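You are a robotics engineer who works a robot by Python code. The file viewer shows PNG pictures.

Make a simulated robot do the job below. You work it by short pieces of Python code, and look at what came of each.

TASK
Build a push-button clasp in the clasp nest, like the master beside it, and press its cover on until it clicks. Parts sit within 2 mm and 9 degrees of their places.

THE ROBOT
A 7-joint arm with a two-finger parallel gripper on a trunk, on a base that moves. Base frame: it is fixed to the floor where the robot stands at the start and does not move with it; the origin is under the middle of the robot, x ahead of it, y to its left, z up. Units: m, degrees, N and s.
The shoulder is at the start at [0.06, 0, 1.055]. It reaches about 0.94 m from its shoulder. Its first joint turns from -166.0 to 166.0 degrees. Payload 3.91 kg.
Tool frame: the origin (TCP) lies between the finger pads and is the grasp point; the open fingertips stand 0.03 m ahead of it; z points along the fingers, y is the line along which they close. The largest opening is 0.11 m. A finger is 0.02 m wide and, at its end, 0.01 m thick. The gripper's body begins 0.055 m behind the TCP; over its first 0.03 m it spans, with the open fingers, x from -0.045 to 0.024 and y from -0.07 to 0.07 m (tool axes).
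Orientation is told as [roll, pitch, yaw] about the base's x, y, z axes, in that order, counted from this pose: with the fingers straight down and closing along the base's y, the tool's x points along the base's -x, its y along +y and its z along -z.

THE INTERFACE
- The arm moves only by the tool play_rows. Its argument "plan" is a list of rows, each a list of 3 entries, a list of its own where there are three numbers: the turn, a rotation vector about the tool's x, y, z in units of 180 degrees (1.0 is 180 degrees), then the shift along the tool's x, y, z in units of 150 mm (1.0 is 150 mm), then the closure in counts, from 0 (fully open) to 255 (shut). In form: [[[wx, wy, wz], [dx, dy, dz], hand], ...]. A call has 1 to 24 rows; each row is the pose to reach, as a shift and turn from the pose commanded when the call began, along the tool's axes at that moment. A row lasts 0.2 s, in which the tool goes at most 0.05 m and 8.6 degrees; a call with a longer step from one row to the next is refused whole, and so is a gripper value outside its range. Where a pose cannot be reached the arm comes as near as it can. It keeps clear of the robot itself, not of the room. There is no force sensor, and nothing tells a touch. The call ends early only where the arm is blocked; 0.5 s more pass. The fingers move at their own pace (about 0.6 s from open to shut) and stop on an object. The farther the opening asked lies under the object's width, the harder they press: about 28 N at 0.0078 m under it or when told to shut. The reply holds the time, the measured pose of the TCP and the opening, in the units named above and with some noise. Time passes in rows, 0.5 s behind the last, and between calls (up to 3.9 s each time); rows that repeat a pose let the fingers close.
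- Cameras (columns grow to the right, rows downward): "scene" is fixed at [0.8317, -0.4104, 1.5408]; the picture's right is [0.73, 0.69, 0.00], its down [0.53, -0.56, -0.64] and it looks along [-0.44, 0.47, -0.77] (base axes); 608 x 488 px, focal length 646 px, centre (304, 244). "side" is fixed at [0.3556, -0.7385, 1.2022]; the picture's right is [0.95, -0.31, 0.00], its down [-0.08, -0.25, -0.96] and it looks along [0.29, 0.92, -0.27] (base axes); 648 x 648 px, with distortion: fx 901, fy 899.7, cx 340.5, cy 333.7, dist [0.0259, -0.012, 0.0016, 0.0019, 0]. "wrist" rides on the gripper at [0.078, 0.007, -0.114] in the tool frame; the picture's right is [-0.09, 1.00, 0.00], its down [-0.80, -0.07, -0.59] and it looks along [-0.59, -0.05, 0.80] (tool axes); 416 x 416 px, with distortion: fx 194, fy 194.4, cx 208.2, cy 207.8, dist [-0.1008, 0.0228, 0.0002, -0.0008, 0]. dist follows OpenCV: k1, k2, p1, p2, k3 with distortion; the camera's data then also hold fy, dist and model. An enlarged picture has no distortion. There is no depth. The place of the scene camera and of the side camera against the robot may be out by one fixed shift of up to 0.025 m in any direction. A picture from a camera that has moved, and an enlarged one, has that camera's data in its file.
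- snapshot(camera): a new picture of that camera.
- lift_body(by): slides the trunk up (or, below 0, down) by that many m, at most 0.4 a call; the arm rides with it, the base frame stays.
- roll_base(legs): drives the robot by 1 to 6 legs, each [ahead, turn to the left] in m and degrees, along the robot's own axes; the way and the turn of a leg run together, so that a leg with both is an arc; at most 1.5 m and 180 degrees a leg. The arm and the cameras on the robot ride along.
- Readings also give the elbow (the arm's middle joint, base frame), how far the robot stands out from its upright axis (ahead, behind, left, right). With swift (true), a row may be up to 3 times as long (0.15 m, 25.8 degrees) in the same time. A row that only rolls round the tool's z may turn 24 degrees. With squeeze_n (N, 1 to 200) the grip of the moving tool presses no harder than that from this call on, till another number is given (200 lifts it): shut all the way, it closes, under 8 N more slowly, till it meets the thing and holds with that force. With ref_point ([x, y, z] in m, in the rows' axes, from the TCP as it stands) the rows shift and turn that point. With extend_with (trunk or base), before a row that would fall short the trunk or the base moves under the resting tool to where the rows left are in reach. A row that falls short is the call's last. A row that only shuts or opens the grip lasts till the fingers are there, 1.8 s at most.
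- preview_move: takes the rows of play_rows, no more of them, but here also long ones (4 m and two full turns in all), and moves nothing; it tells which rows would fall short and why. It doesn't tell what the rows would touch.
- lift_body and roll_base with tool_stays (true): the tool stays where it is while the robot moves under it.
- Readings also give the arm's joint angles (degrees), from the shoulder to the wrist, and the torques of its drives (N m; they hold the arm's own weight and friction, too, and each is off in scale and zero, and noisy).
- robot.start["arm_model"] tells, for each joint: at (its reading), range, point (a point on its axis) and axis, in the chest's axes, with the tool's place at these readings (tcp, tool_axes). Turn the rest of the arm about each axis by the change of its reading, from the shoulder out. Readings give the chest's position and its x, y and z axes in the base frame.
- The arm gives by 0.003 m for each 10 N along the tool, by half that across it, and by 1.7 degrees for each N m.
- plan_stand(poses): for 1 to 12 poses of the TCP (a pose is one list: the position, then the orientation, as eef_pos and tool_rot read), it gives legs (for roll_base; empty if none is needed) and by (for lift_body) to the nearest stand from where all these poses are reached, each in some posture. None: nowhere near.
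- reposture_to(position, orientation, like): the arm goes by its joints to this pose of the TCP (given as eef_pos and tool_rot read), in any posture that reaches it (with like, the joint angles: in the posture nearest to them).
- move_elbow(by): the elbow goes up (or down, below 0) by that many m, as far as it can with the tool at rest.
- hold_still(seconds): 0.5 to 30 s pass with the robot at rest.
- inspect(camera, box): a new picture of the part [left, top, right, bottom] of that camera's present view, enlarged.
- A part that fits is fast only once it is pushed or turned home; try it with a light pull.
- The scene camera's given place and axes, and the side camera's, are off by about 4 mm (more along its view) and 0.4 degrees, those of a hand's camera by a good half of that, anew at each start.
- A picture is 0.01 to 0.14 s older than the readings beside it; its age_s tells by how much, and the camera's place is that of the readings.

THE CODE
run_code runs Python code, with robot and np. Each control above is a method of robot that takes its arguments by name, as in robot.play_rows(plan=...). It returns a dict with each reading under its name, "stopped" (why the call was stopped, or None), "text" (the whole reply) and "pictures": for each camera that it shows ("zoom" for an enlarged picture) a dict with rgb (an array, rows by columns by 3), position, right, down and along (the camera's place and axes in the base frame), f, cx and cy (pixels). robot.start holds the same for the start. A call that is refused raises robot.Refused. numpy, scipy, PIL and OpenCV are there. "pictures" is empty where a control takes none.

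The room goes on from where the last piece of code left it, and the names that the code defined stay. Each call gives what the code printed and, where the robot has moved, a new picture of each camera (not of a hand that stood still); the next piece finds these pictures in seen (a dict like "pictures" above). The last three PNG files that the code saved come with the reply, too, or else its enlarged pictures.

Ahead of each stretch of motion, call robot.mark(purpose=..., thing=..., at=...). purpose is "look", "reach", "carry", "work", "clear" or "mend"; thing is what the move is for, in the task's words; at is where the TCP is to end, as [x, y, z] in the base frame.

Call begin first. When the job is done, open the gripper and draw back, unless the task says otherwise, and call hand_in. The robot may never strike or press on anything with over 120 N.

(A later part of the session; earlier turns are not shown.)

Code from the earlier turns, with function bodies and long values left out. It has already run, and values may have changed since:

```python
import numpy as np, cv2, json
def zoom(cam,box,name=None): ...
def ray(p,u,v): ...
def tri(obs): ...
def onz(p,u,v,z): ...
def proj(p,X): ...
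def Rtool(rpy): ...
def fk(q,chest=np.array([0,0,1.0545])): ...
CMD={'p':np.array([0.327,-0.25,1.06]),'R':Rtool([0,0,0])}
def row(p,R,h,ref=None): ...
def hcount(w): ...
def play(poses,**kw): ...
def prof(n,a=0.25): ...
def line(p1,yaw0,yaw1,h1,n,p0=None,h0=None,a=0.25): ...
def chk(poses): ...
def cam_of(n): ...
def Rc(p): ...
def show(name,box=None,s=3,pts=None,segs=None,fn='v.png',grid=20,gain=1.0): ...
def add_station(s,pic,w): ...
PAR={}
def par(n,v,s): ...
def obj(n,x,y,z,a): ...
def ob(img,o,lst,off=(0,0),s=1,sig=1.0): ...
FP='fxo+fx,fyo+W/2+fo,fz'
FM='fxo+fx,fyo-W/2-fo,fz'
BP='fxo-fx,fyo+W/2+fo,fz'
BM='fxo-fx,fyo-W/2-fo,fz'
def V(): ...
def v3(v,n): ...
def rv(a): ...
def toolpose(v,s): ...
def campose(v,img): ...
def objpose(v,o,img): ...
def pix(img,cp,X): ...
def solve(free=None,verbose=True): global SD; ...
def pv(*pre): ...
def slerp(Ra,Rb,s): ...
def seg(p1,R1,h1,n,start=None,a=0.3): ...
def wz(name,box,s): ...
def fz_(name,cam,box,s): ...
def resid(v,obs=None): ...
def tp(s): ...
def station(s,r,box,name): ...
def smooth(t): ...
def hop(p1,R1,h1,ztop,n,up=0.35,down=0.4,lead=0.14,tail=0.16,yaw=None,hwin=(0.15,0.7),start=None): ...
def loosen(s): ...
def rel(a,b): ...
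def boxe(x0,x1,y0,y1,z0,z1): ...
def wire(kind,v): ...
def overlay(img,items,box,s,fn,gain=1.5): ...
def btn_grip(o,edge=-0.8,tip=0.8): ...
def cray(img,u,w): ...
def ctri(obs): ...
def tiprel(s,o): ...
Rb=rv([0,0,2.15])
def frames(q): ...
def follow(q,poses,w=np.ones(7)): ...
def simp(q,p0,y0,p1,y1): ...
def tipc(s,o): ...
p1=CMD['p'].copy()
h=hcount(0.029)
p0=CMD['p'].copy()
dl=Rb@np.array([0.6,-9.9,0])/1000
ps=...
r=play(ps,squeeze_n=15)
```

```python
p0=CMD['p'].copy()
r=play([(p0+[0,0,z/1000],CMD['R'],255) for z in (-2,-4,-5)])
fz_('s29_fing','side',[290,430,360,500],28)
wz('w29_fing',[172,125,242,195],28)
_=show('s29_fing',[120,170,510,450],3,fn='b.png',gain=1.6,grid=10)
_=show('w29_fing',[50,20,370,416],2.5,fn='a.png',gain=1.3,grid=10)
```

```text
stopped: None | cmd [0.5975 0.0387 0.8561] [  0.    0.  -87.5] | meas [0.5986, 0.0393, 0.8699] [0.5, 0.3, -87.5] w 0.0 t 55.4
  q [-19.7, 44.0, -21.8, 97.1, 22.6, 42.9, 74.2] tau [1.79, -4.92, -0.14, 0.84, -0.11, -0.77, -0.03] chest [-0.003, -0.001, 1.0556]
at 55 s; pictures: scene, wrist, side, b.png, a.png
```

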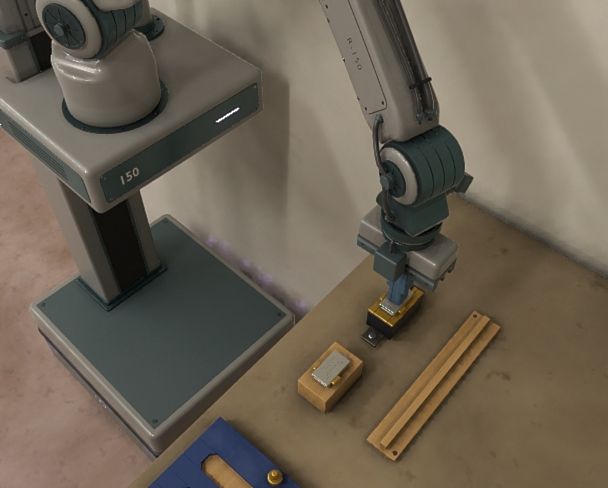

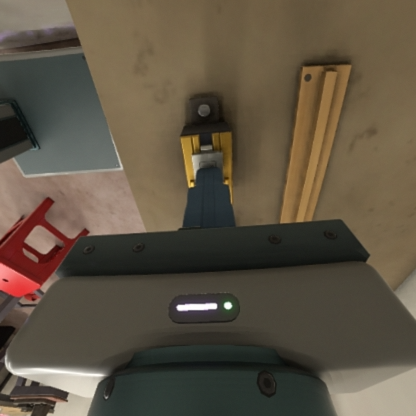

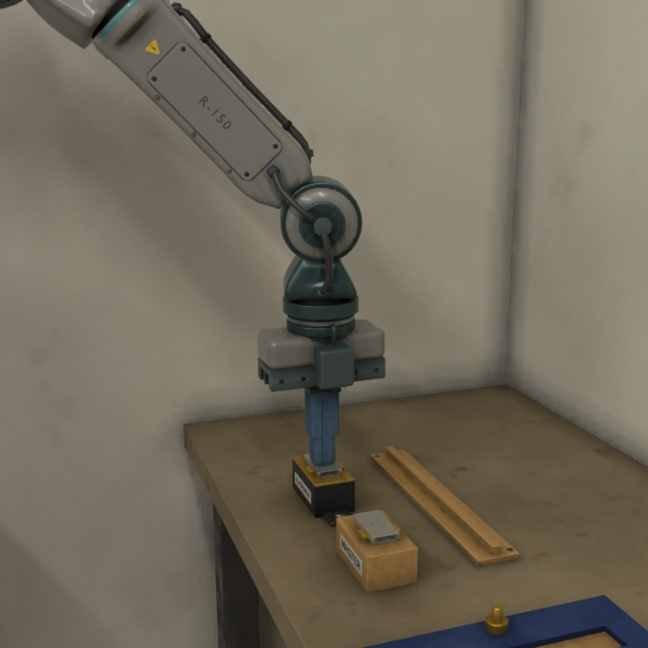

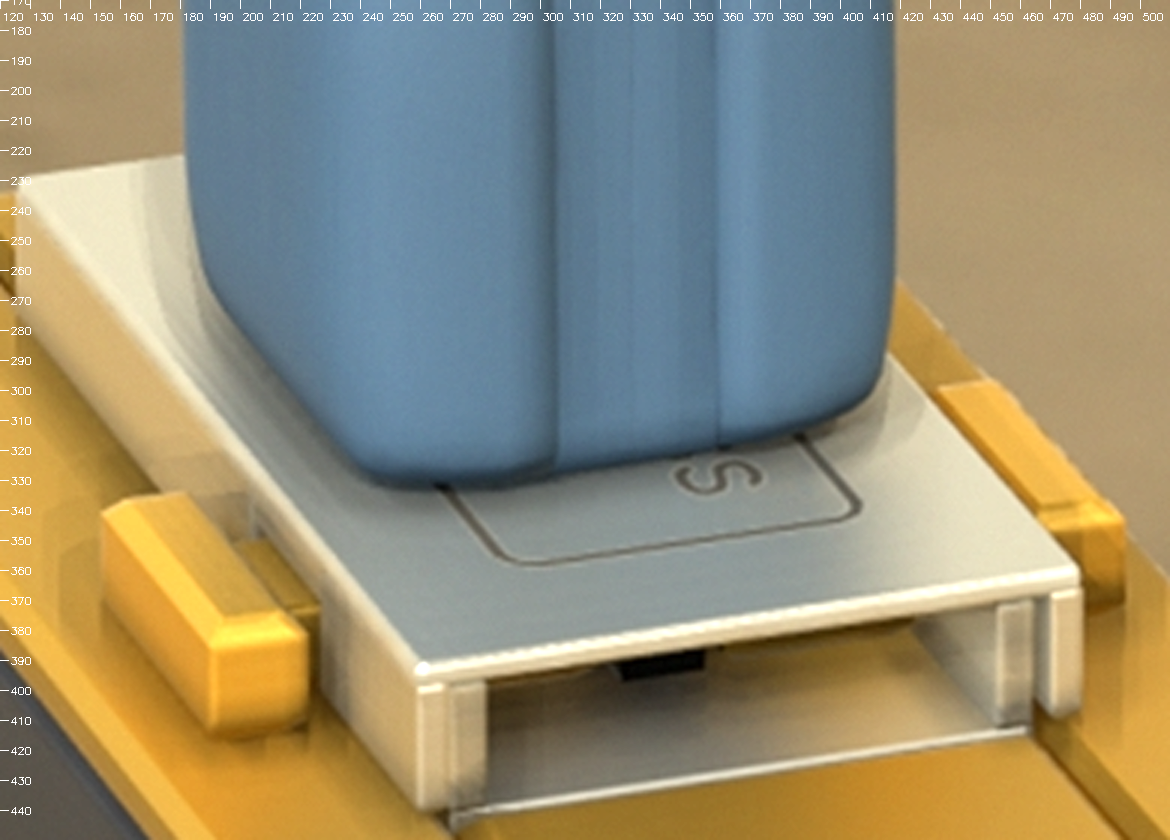

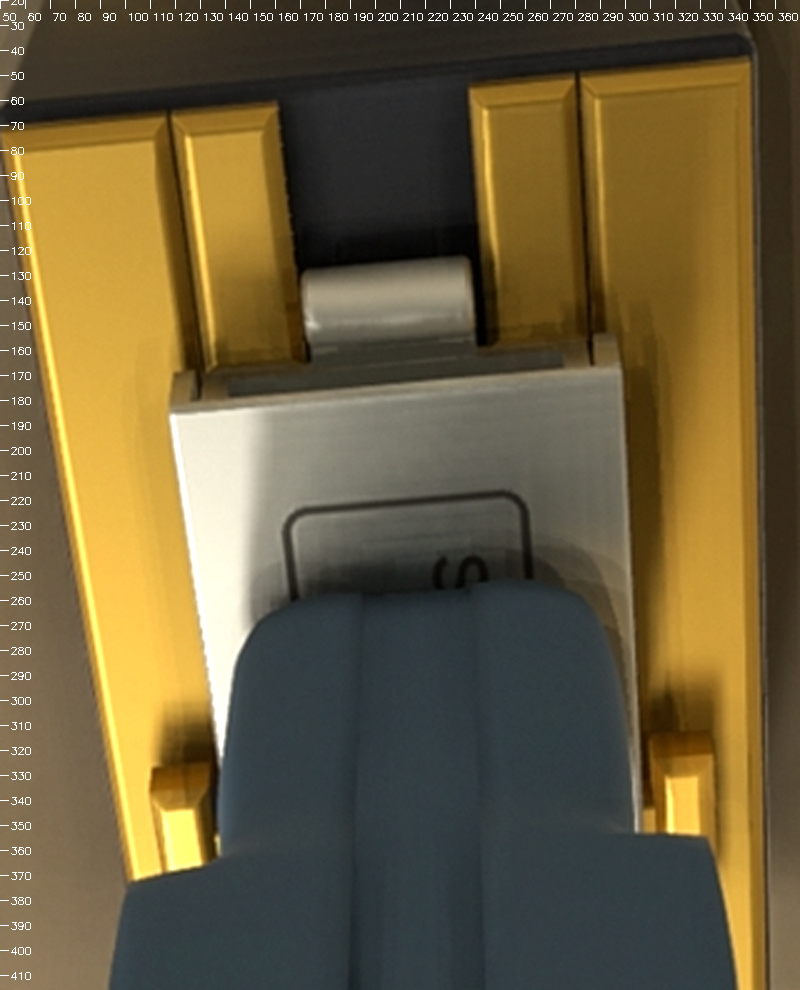

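```python
p0=CMD['p'].copy();R1=CMD['R'];h=hcount(0.031)
g=np.array([0.5969,0.0486,0.8675])
ps=[(np.r_[p0[:2],0.860],R1,255),(np.r_[p0[:2],0.867],R1,255),(np.r_[p0[:2],0.873],R1,255),
    (np.r_[p0[:2]+(g-p0)[:2]*0.15,0.876],R1,h),(np.r_[p0[:2]+(g-p0)[:2]*0.55,0.8765],R1,h),(np.r_[p0[:2]+(g-p0)[:2]*0.9,0.876],R1,h),
    (np.r_[g[:2],0.8745],R1,h),(np.r_[g[:2],0.8715],R1,h),(np.r_[g[:2],0.8687],R1,h),(g,R1,h)]
robot.mark(purpose='reach',thing='cover',at=[0.598,0.048,0.8665])
r=play(ps)
station(30,r,[172,140,242,210],'w30_fing')
fz_('s30_fing','side',[290,430,360,500],30)
fz_('c30_fing','scene',[355,265,435,329],30);
_=show('w30_fing',[50,10,370,416],2.5,fn='a.png',gain=1.3,grid=10)
_=show('s30_fing',[120,170,510,450],3,fn='b.png',gain=1.6,grid=10)
_=show('c30_fing',[170,100,440,400],3.5,fn='c.png',gain=1.6,grid=10)
```

```text
stopped: None | cmd [0.5969 0.0486 0.8675] [  0.    0.  -87.5] | meas [0.5966, 0.0491, 0.8656] [0.1, 0.2, -87.5] w 0.0307 t 57.7
  q [-20.8, 44.0, -21.8, 97.3, 22.5, 42.9, 75.3] tau [0.11, -21.14, -1.91, -5.33, 0.01, -0.07, -0.04] chest [-0.0012, -0.0004, 1.0549]
station 30 [0.5973 0.0463 0.8674] [ -0.06   0.15 -87.68] 30.700000000000003
at 58 s; pictures: scene, wrist, side, a.png, b.png, c.png
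```

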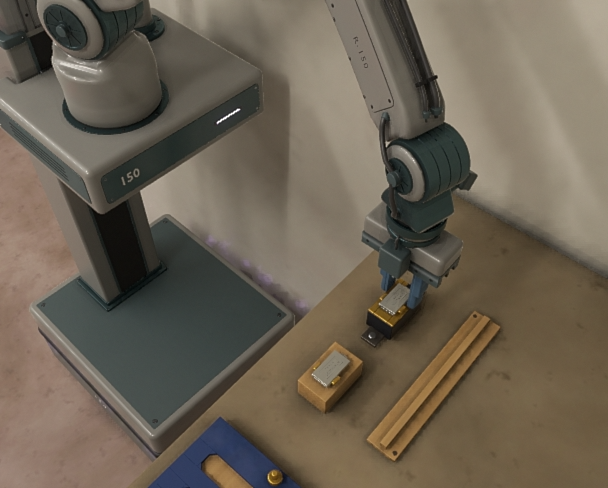

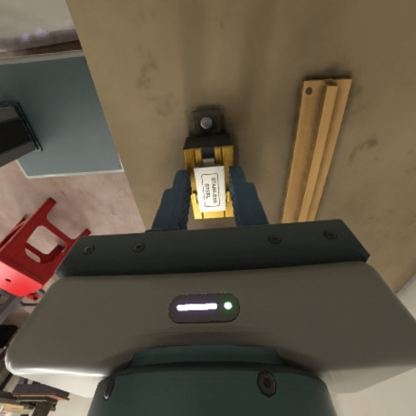

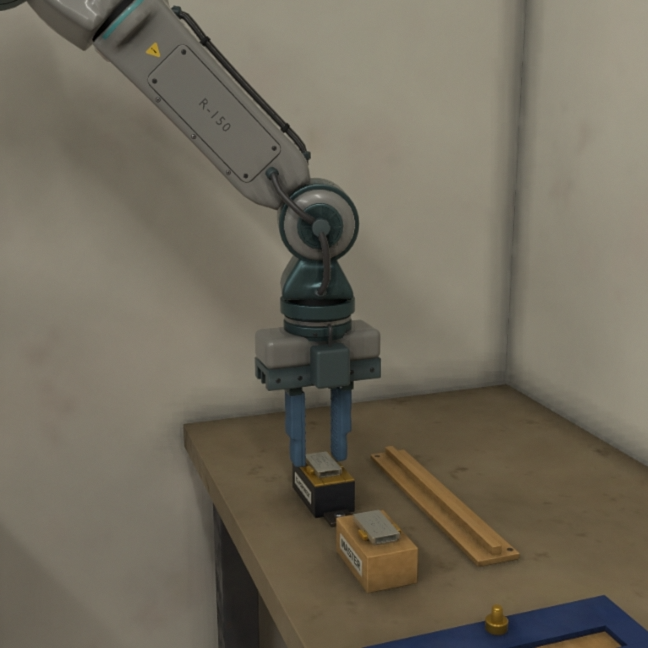

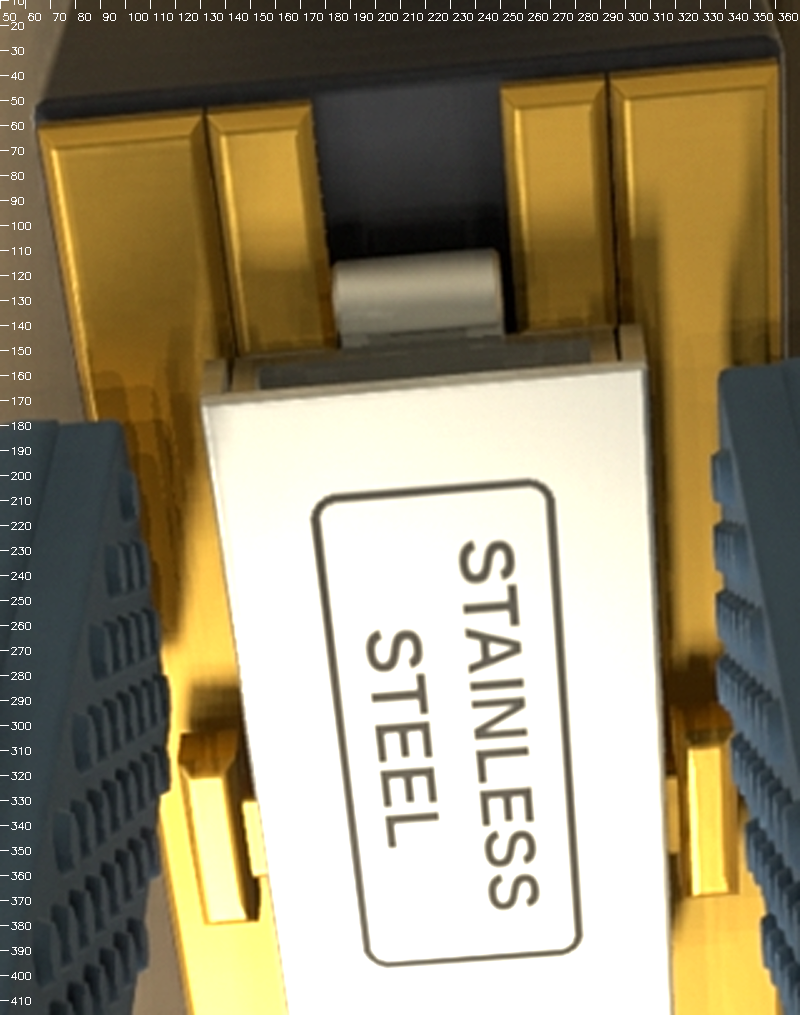

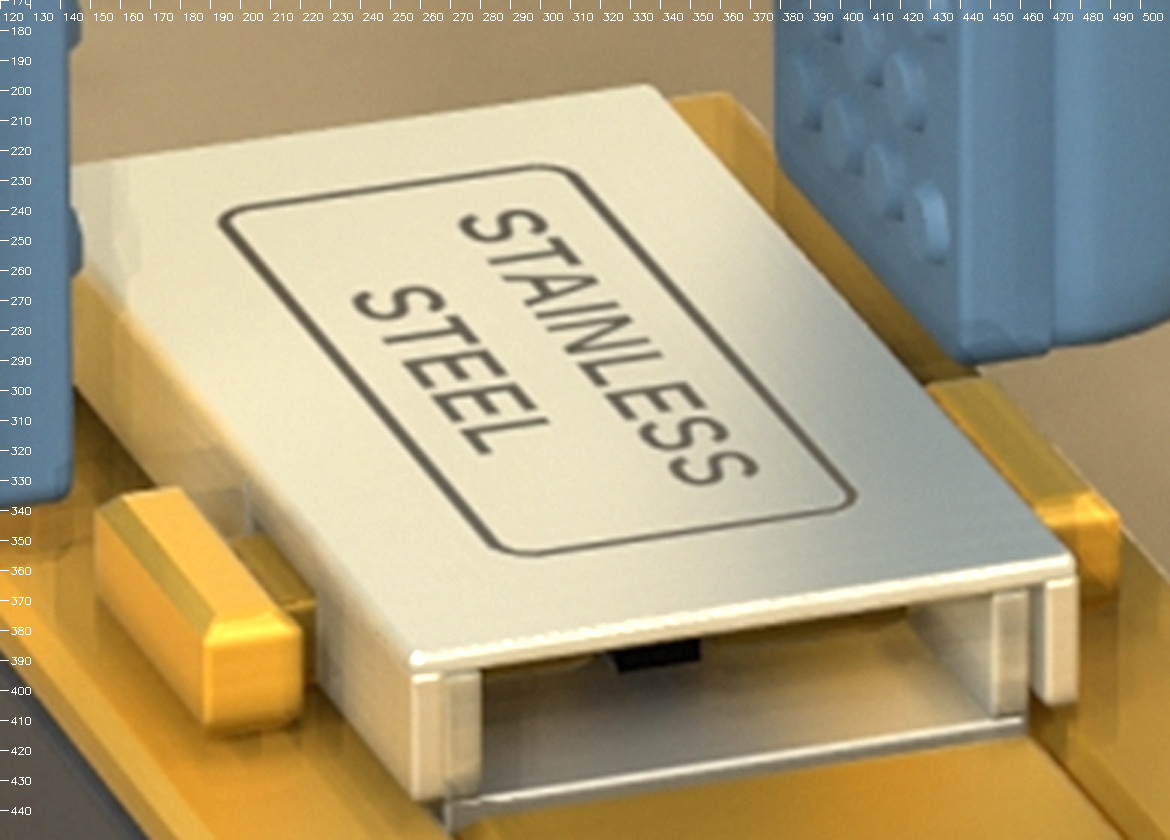

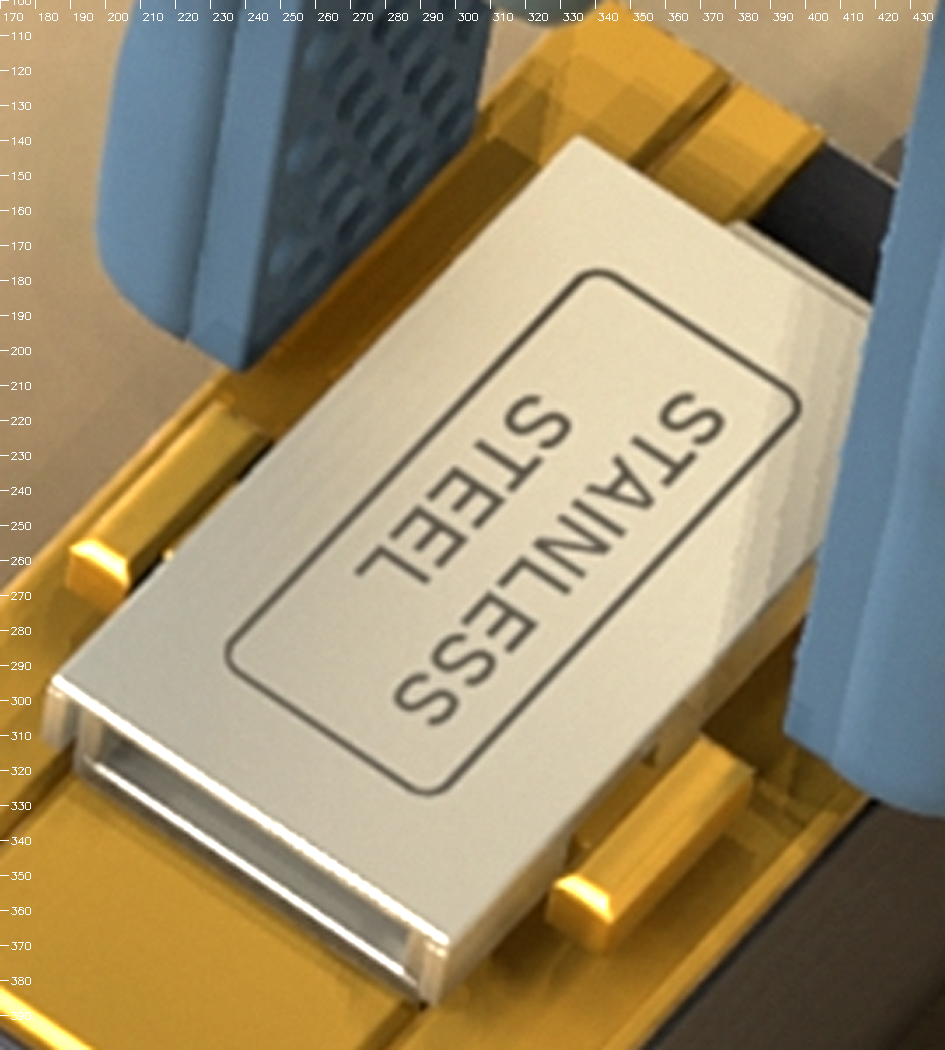

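```python
p0=CMD['p'].copy()+[0.0002,0,0];R1=CMD['R']
robot.mark(purpose='work',thing='cover (light pull)',at=[0.598,0.048,0.868])
r=play([(p0,R1,255),(p0,R1,255),(p0,R1,255),(p0,R1,255),(p0+[0,0,0.0006],R1,255),(p0+[0,0,0.0013],R1,255)],squeeze_n=10)
station(31,r,[172,140,242,210],'w31_fing')
fz_('s31_fing','side',[290,430,360,500],31)
fz_('c31_fing','scene',[355,265,435,329],31);
_=show('w31_fing',[50,10,370,416],2.5,fn='a.png',gain=1.3,grid=10)
_=show('s31_fing',[120,170,510,450],3,fn='b.png',gain=1.6,grid=10)
_=show('c31_fing',[170,100,440,400],3.5,fn='c.png',gain=1.6,grid=10)
```

```text
stopped: None | cmd [0.5971 0.0486 0.8688] [  0.    0.  -87.5] | meas [0.5982, 0.0495, 0.8673] [0.1, 0.2, -87.5] w 0.0236 t 59.7
  q [-20.9, 44.0, -21.9, 97.2, 22.5, 43.1, 75.4] tau [-0.24, -21.44, -2.57, -5.83, -0.06, 0.13, -0.03] chest [-0.0011, -0.0004, 1.0549]
station 31 [0.5989 0.0471 0.8686] [  0.02   0.11 -87.53] 23.599999999999998
at 60 s; pictures: scene, wrist, side, a.png, b.png, c.png
```

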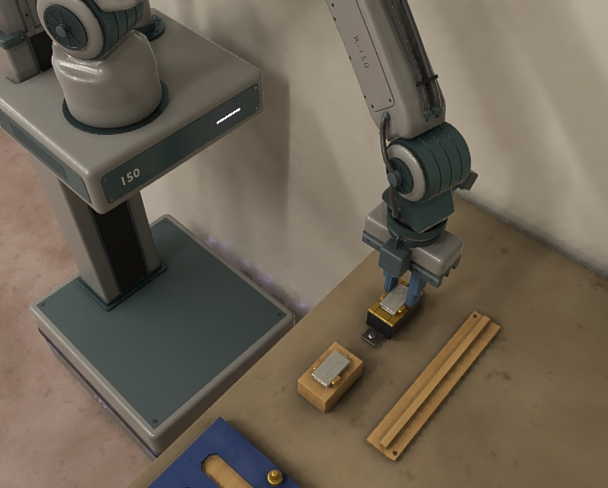

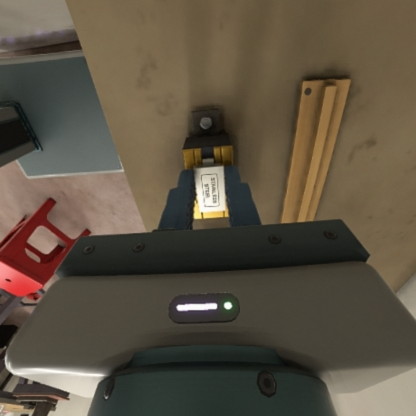

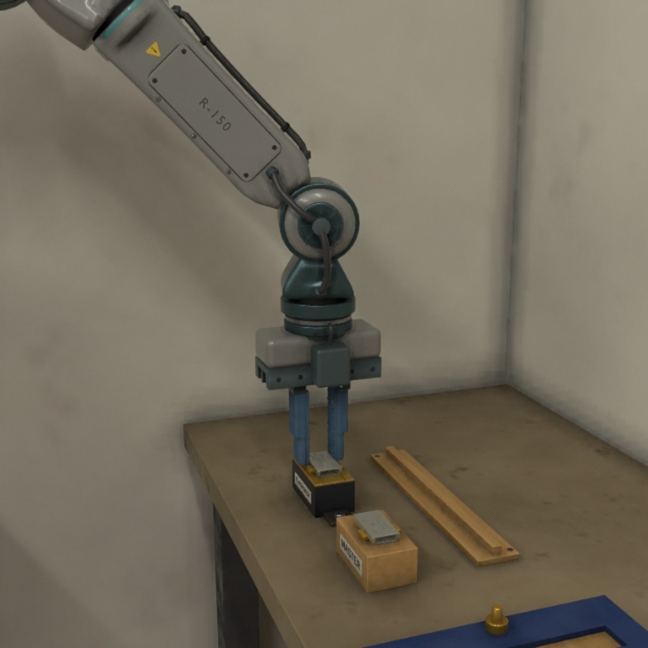

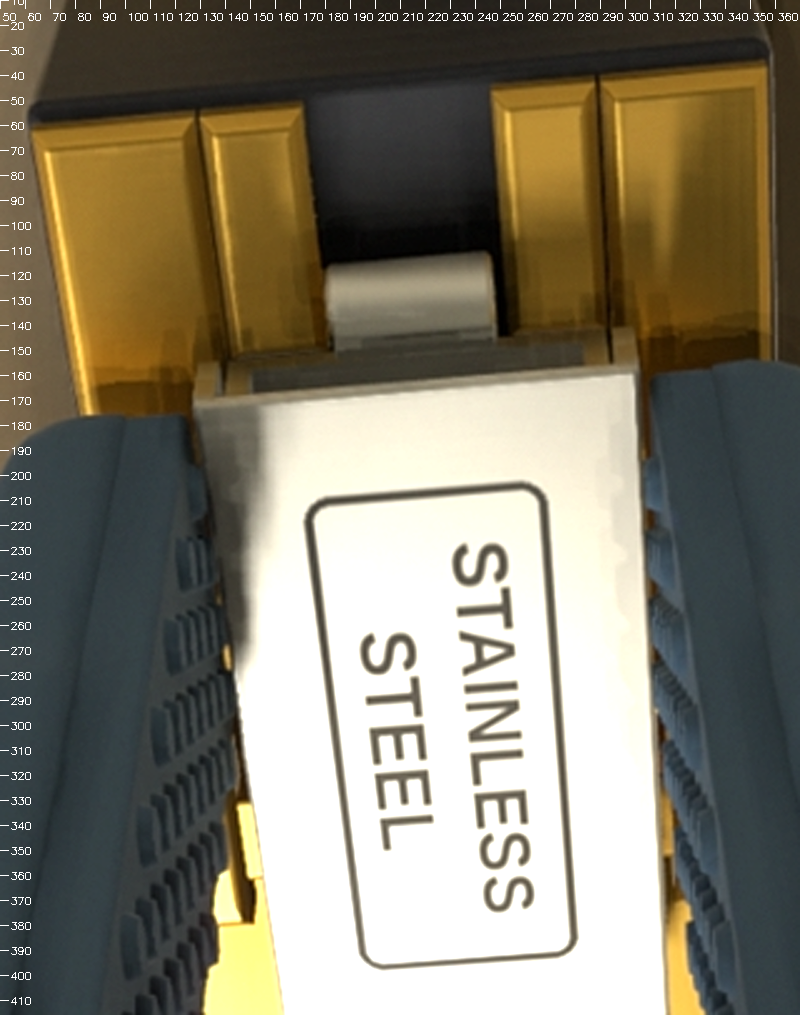

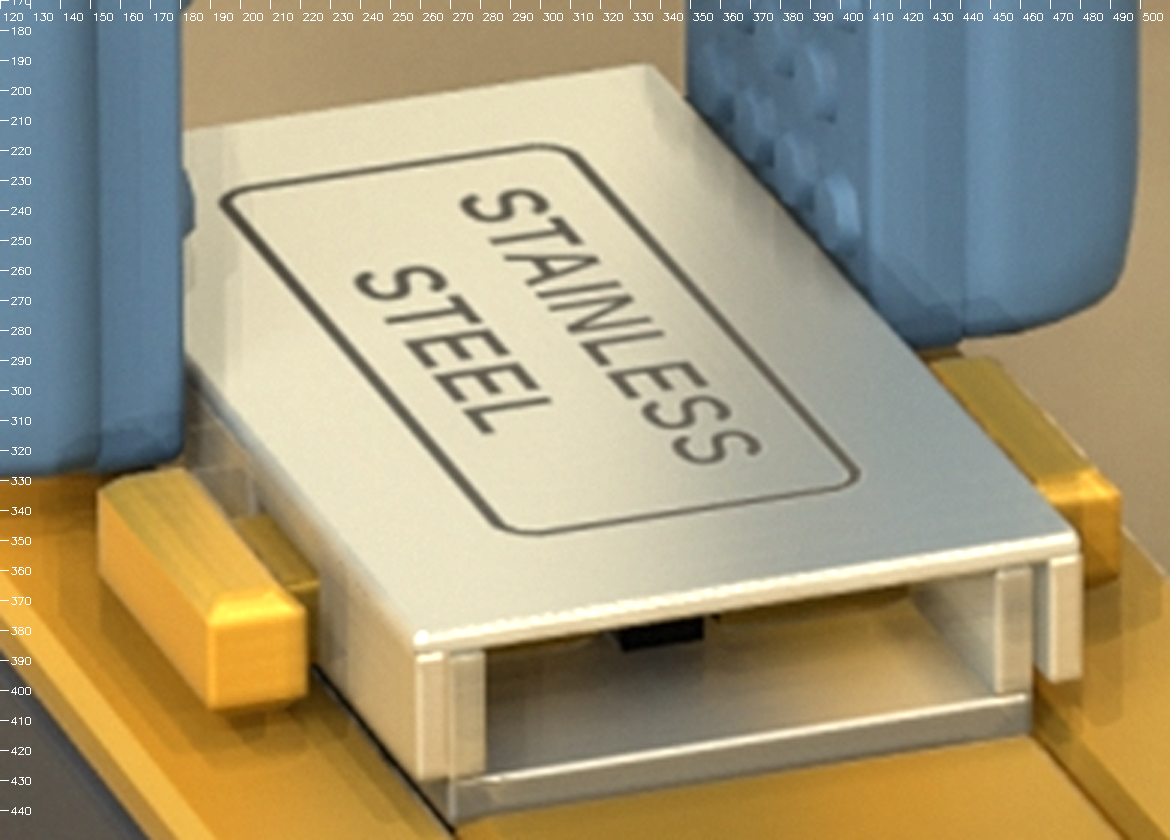

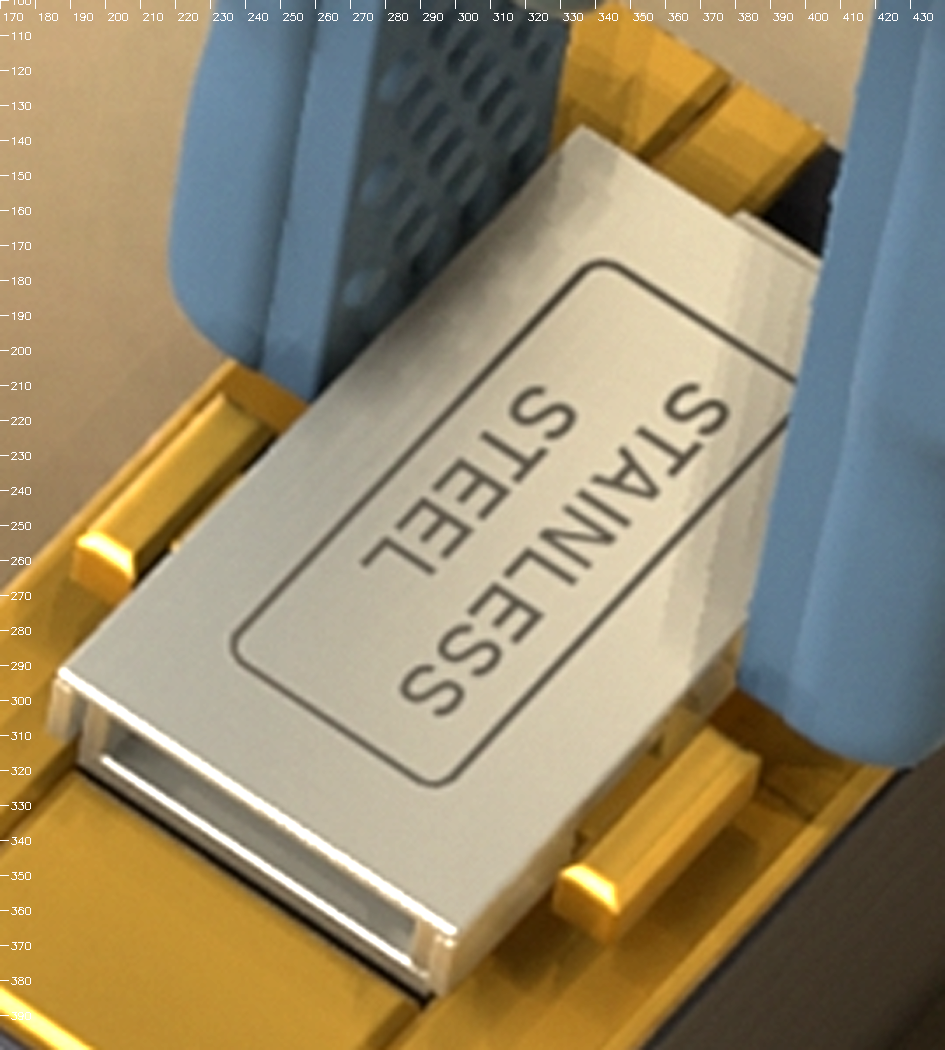

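```python
p1=CMD['p']+np.array([-0.0001,0,-0.0014]);R1=CMD['R']
robot.mark(purpose='carry',thing='clasp',at=[0.598,0.048,0.8665])
r=play([(CMD['p']+[0,0,-0.0008],R1,255),(p1,R1,255)])
h=hcount(0.034);end=p1+np.array([-0.02,-0.01,0.11])
ps=[(p1,R1,h)]
for t in np.arange(1,10)/9:
    p=p1+(end-p1)*np.array([smooth((t-0.3)/0.7)]*2+[smooth(t)]);ps.append((p,R1,h*(1-smooth((t-0.2)/0.6))))
q,el=follow(r['joint angles'],ps);print(chk(ps),q,el[:,1].max())
assert el[:,1].max()<0.17
robot.mark(purpose='clear',thing='clasp',at=[float(x) for x in end])
r=play(ps);print(r['text'])
fz_('s32_fin','side',[290,430,360,500],31)
fz_('c32_fin','scene',[355,265,435,329],31)
fz_('s32_both','side',[280,440,425,585],31)
_=show('s32_fin',[110,170,510,450],3,fn='a.png',gain=1.6,grid=10)
_=show('c32_fin',[90,80,540,480],2,fn='b.png',gain=1.4,grid=0)
_=show('s32_both',None,1.5,fn='c.png',gain=1.4,grid=0)
```

```text
stopped: None | cmd [0.597  0.0486 0.8674] [  0.    0.  -87.5] | meas [0.5972, 0.0496, 0.8671] [0.1, 0.2, -87.5] w 0.0236 t 60.5
  q [-20.9, 44.1, -21.8, 97.2, 22.5, 43.0, 75.4] tau [-0.33, -21.39, -2.12, -5.79, -0.03, 0.09, 0.01] chest [-0.0012, -0.0004, 1.055]
(10, [np.float64(0.018757728519518152), 0]) [-23.9499  31.6867 -26.6134  98.5872  16.9623  53.7476  78.1222] 0.08976553475063012
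stopped: None | cmd [0.577  0.0386 0.9774] [  0.    0.  -87.5] | meas [0.5767, 0.0393, 0.9761] [0.2, 0.1, -87.5] w 0.1099 t 63.2
  q [-23.9, 31.7, -26.4, 98.7, 17.1, 53.4, 78.2] tau [0.31, -17.78, -2.11, -6.81, -0.02, 0.12, -0.03] chest [-0.0011, -0.0004, 1.0549]
time_s: 63.2
eef_pos: [0.5767, 0.0393, 0.9761]
tool_rot: [0.2, 0.1, -87.5]
gripper_width: 0.1099
joint angles: [-23.9, 31.7, -26.4, 98.7, 17.1, 53.4, 78.2]
joint torques: [0.31, -17.78, -2.11, -6.81, -0.02, 0.12, -0.03]
elbow: [0.2761, 0.0749, 1.3647]
joints allow a turn about the tool's z of: [130.0, -310.0]
trunk travel left (down, up): [-0.5, 0.11]
robot x, y, heading: [-0.0012, 0.0051, -0.1]
stands out: [0.648, 0.25, 0.258, 0.258]
chest position: [-0.0011, -0.0004, 1.0549]
chest axes: [[1.0, -0.0014, -0.0001], [0.0014, 1.0, -0.0001], [0.0001, 0.0001, 1.0]]
at 63 s; pictures: scene, wrist, side, a.png, b.png, c.png
```

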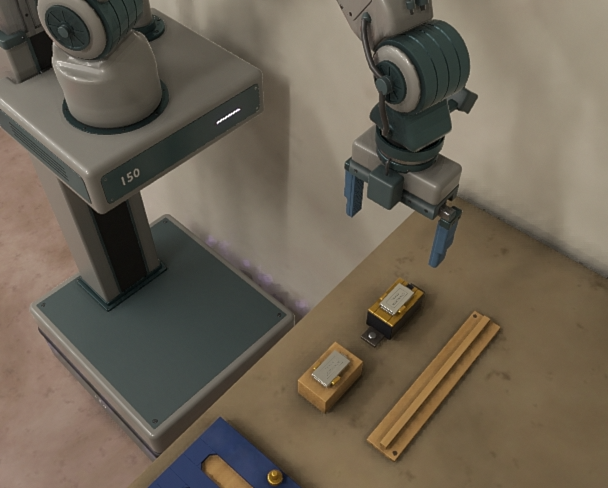

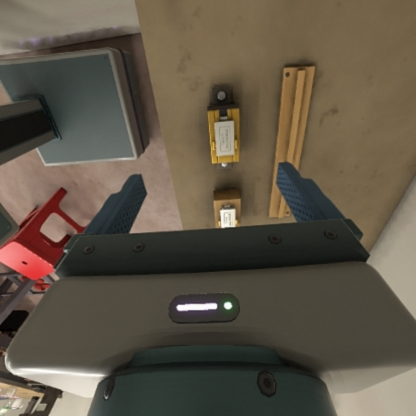

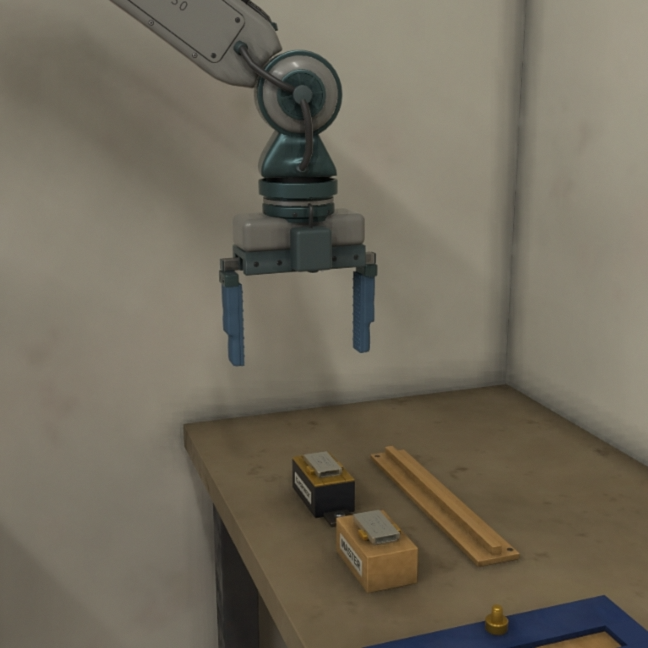

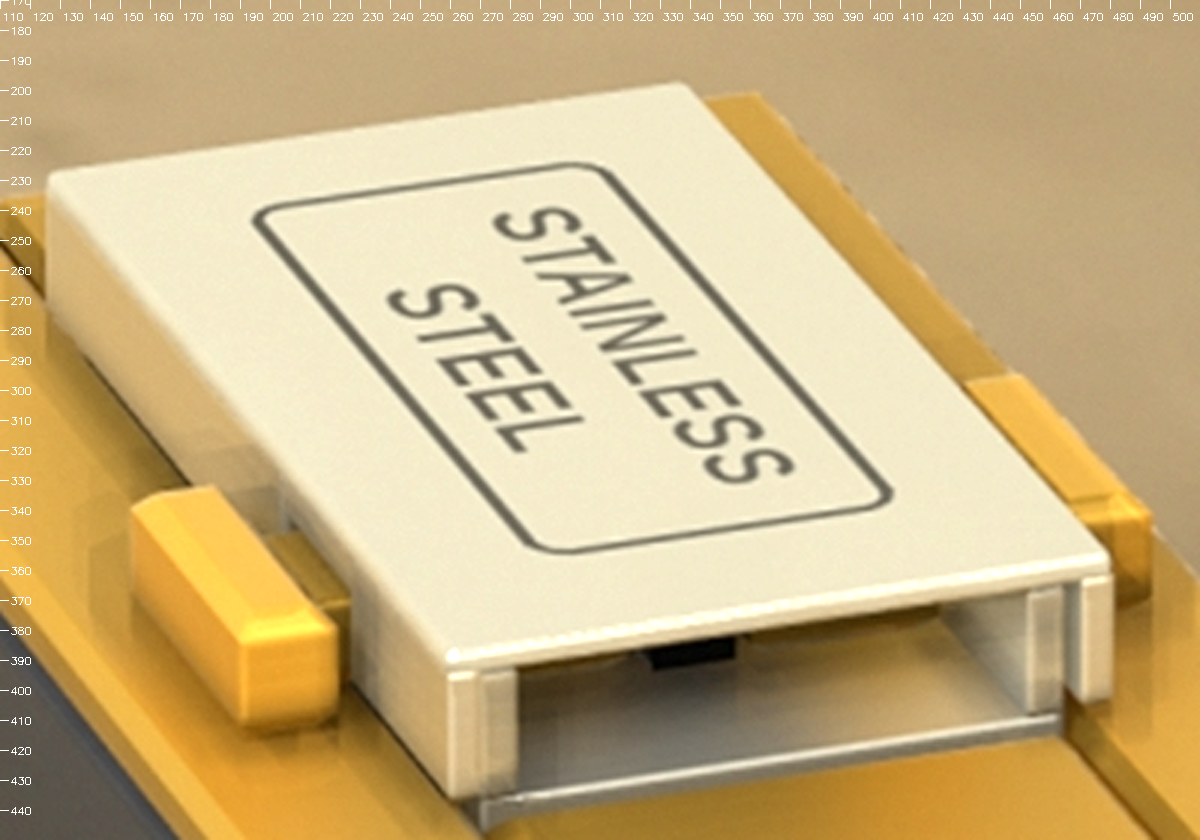

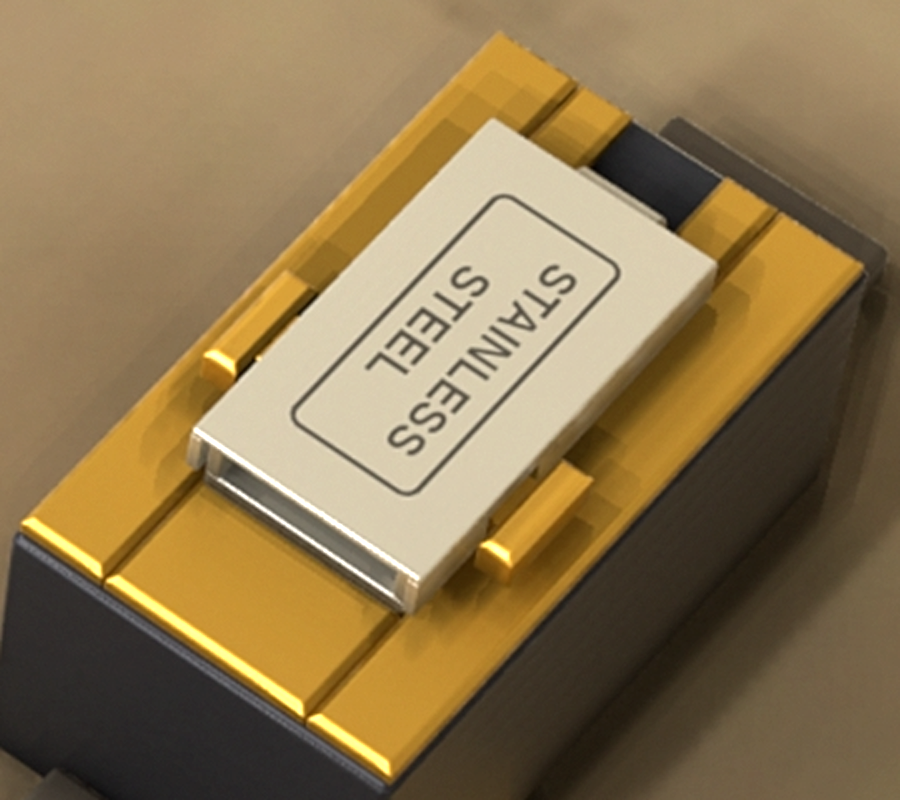

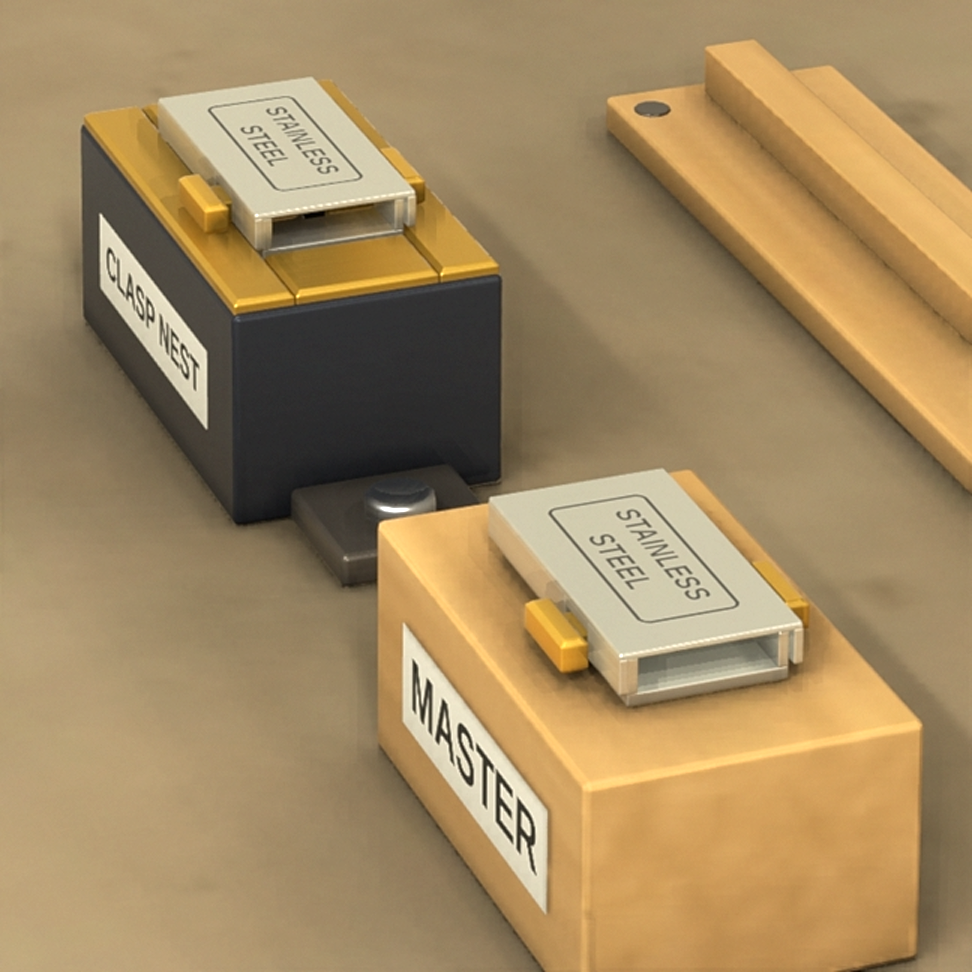

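Request:
hand_in()

```text
Handed in.
```

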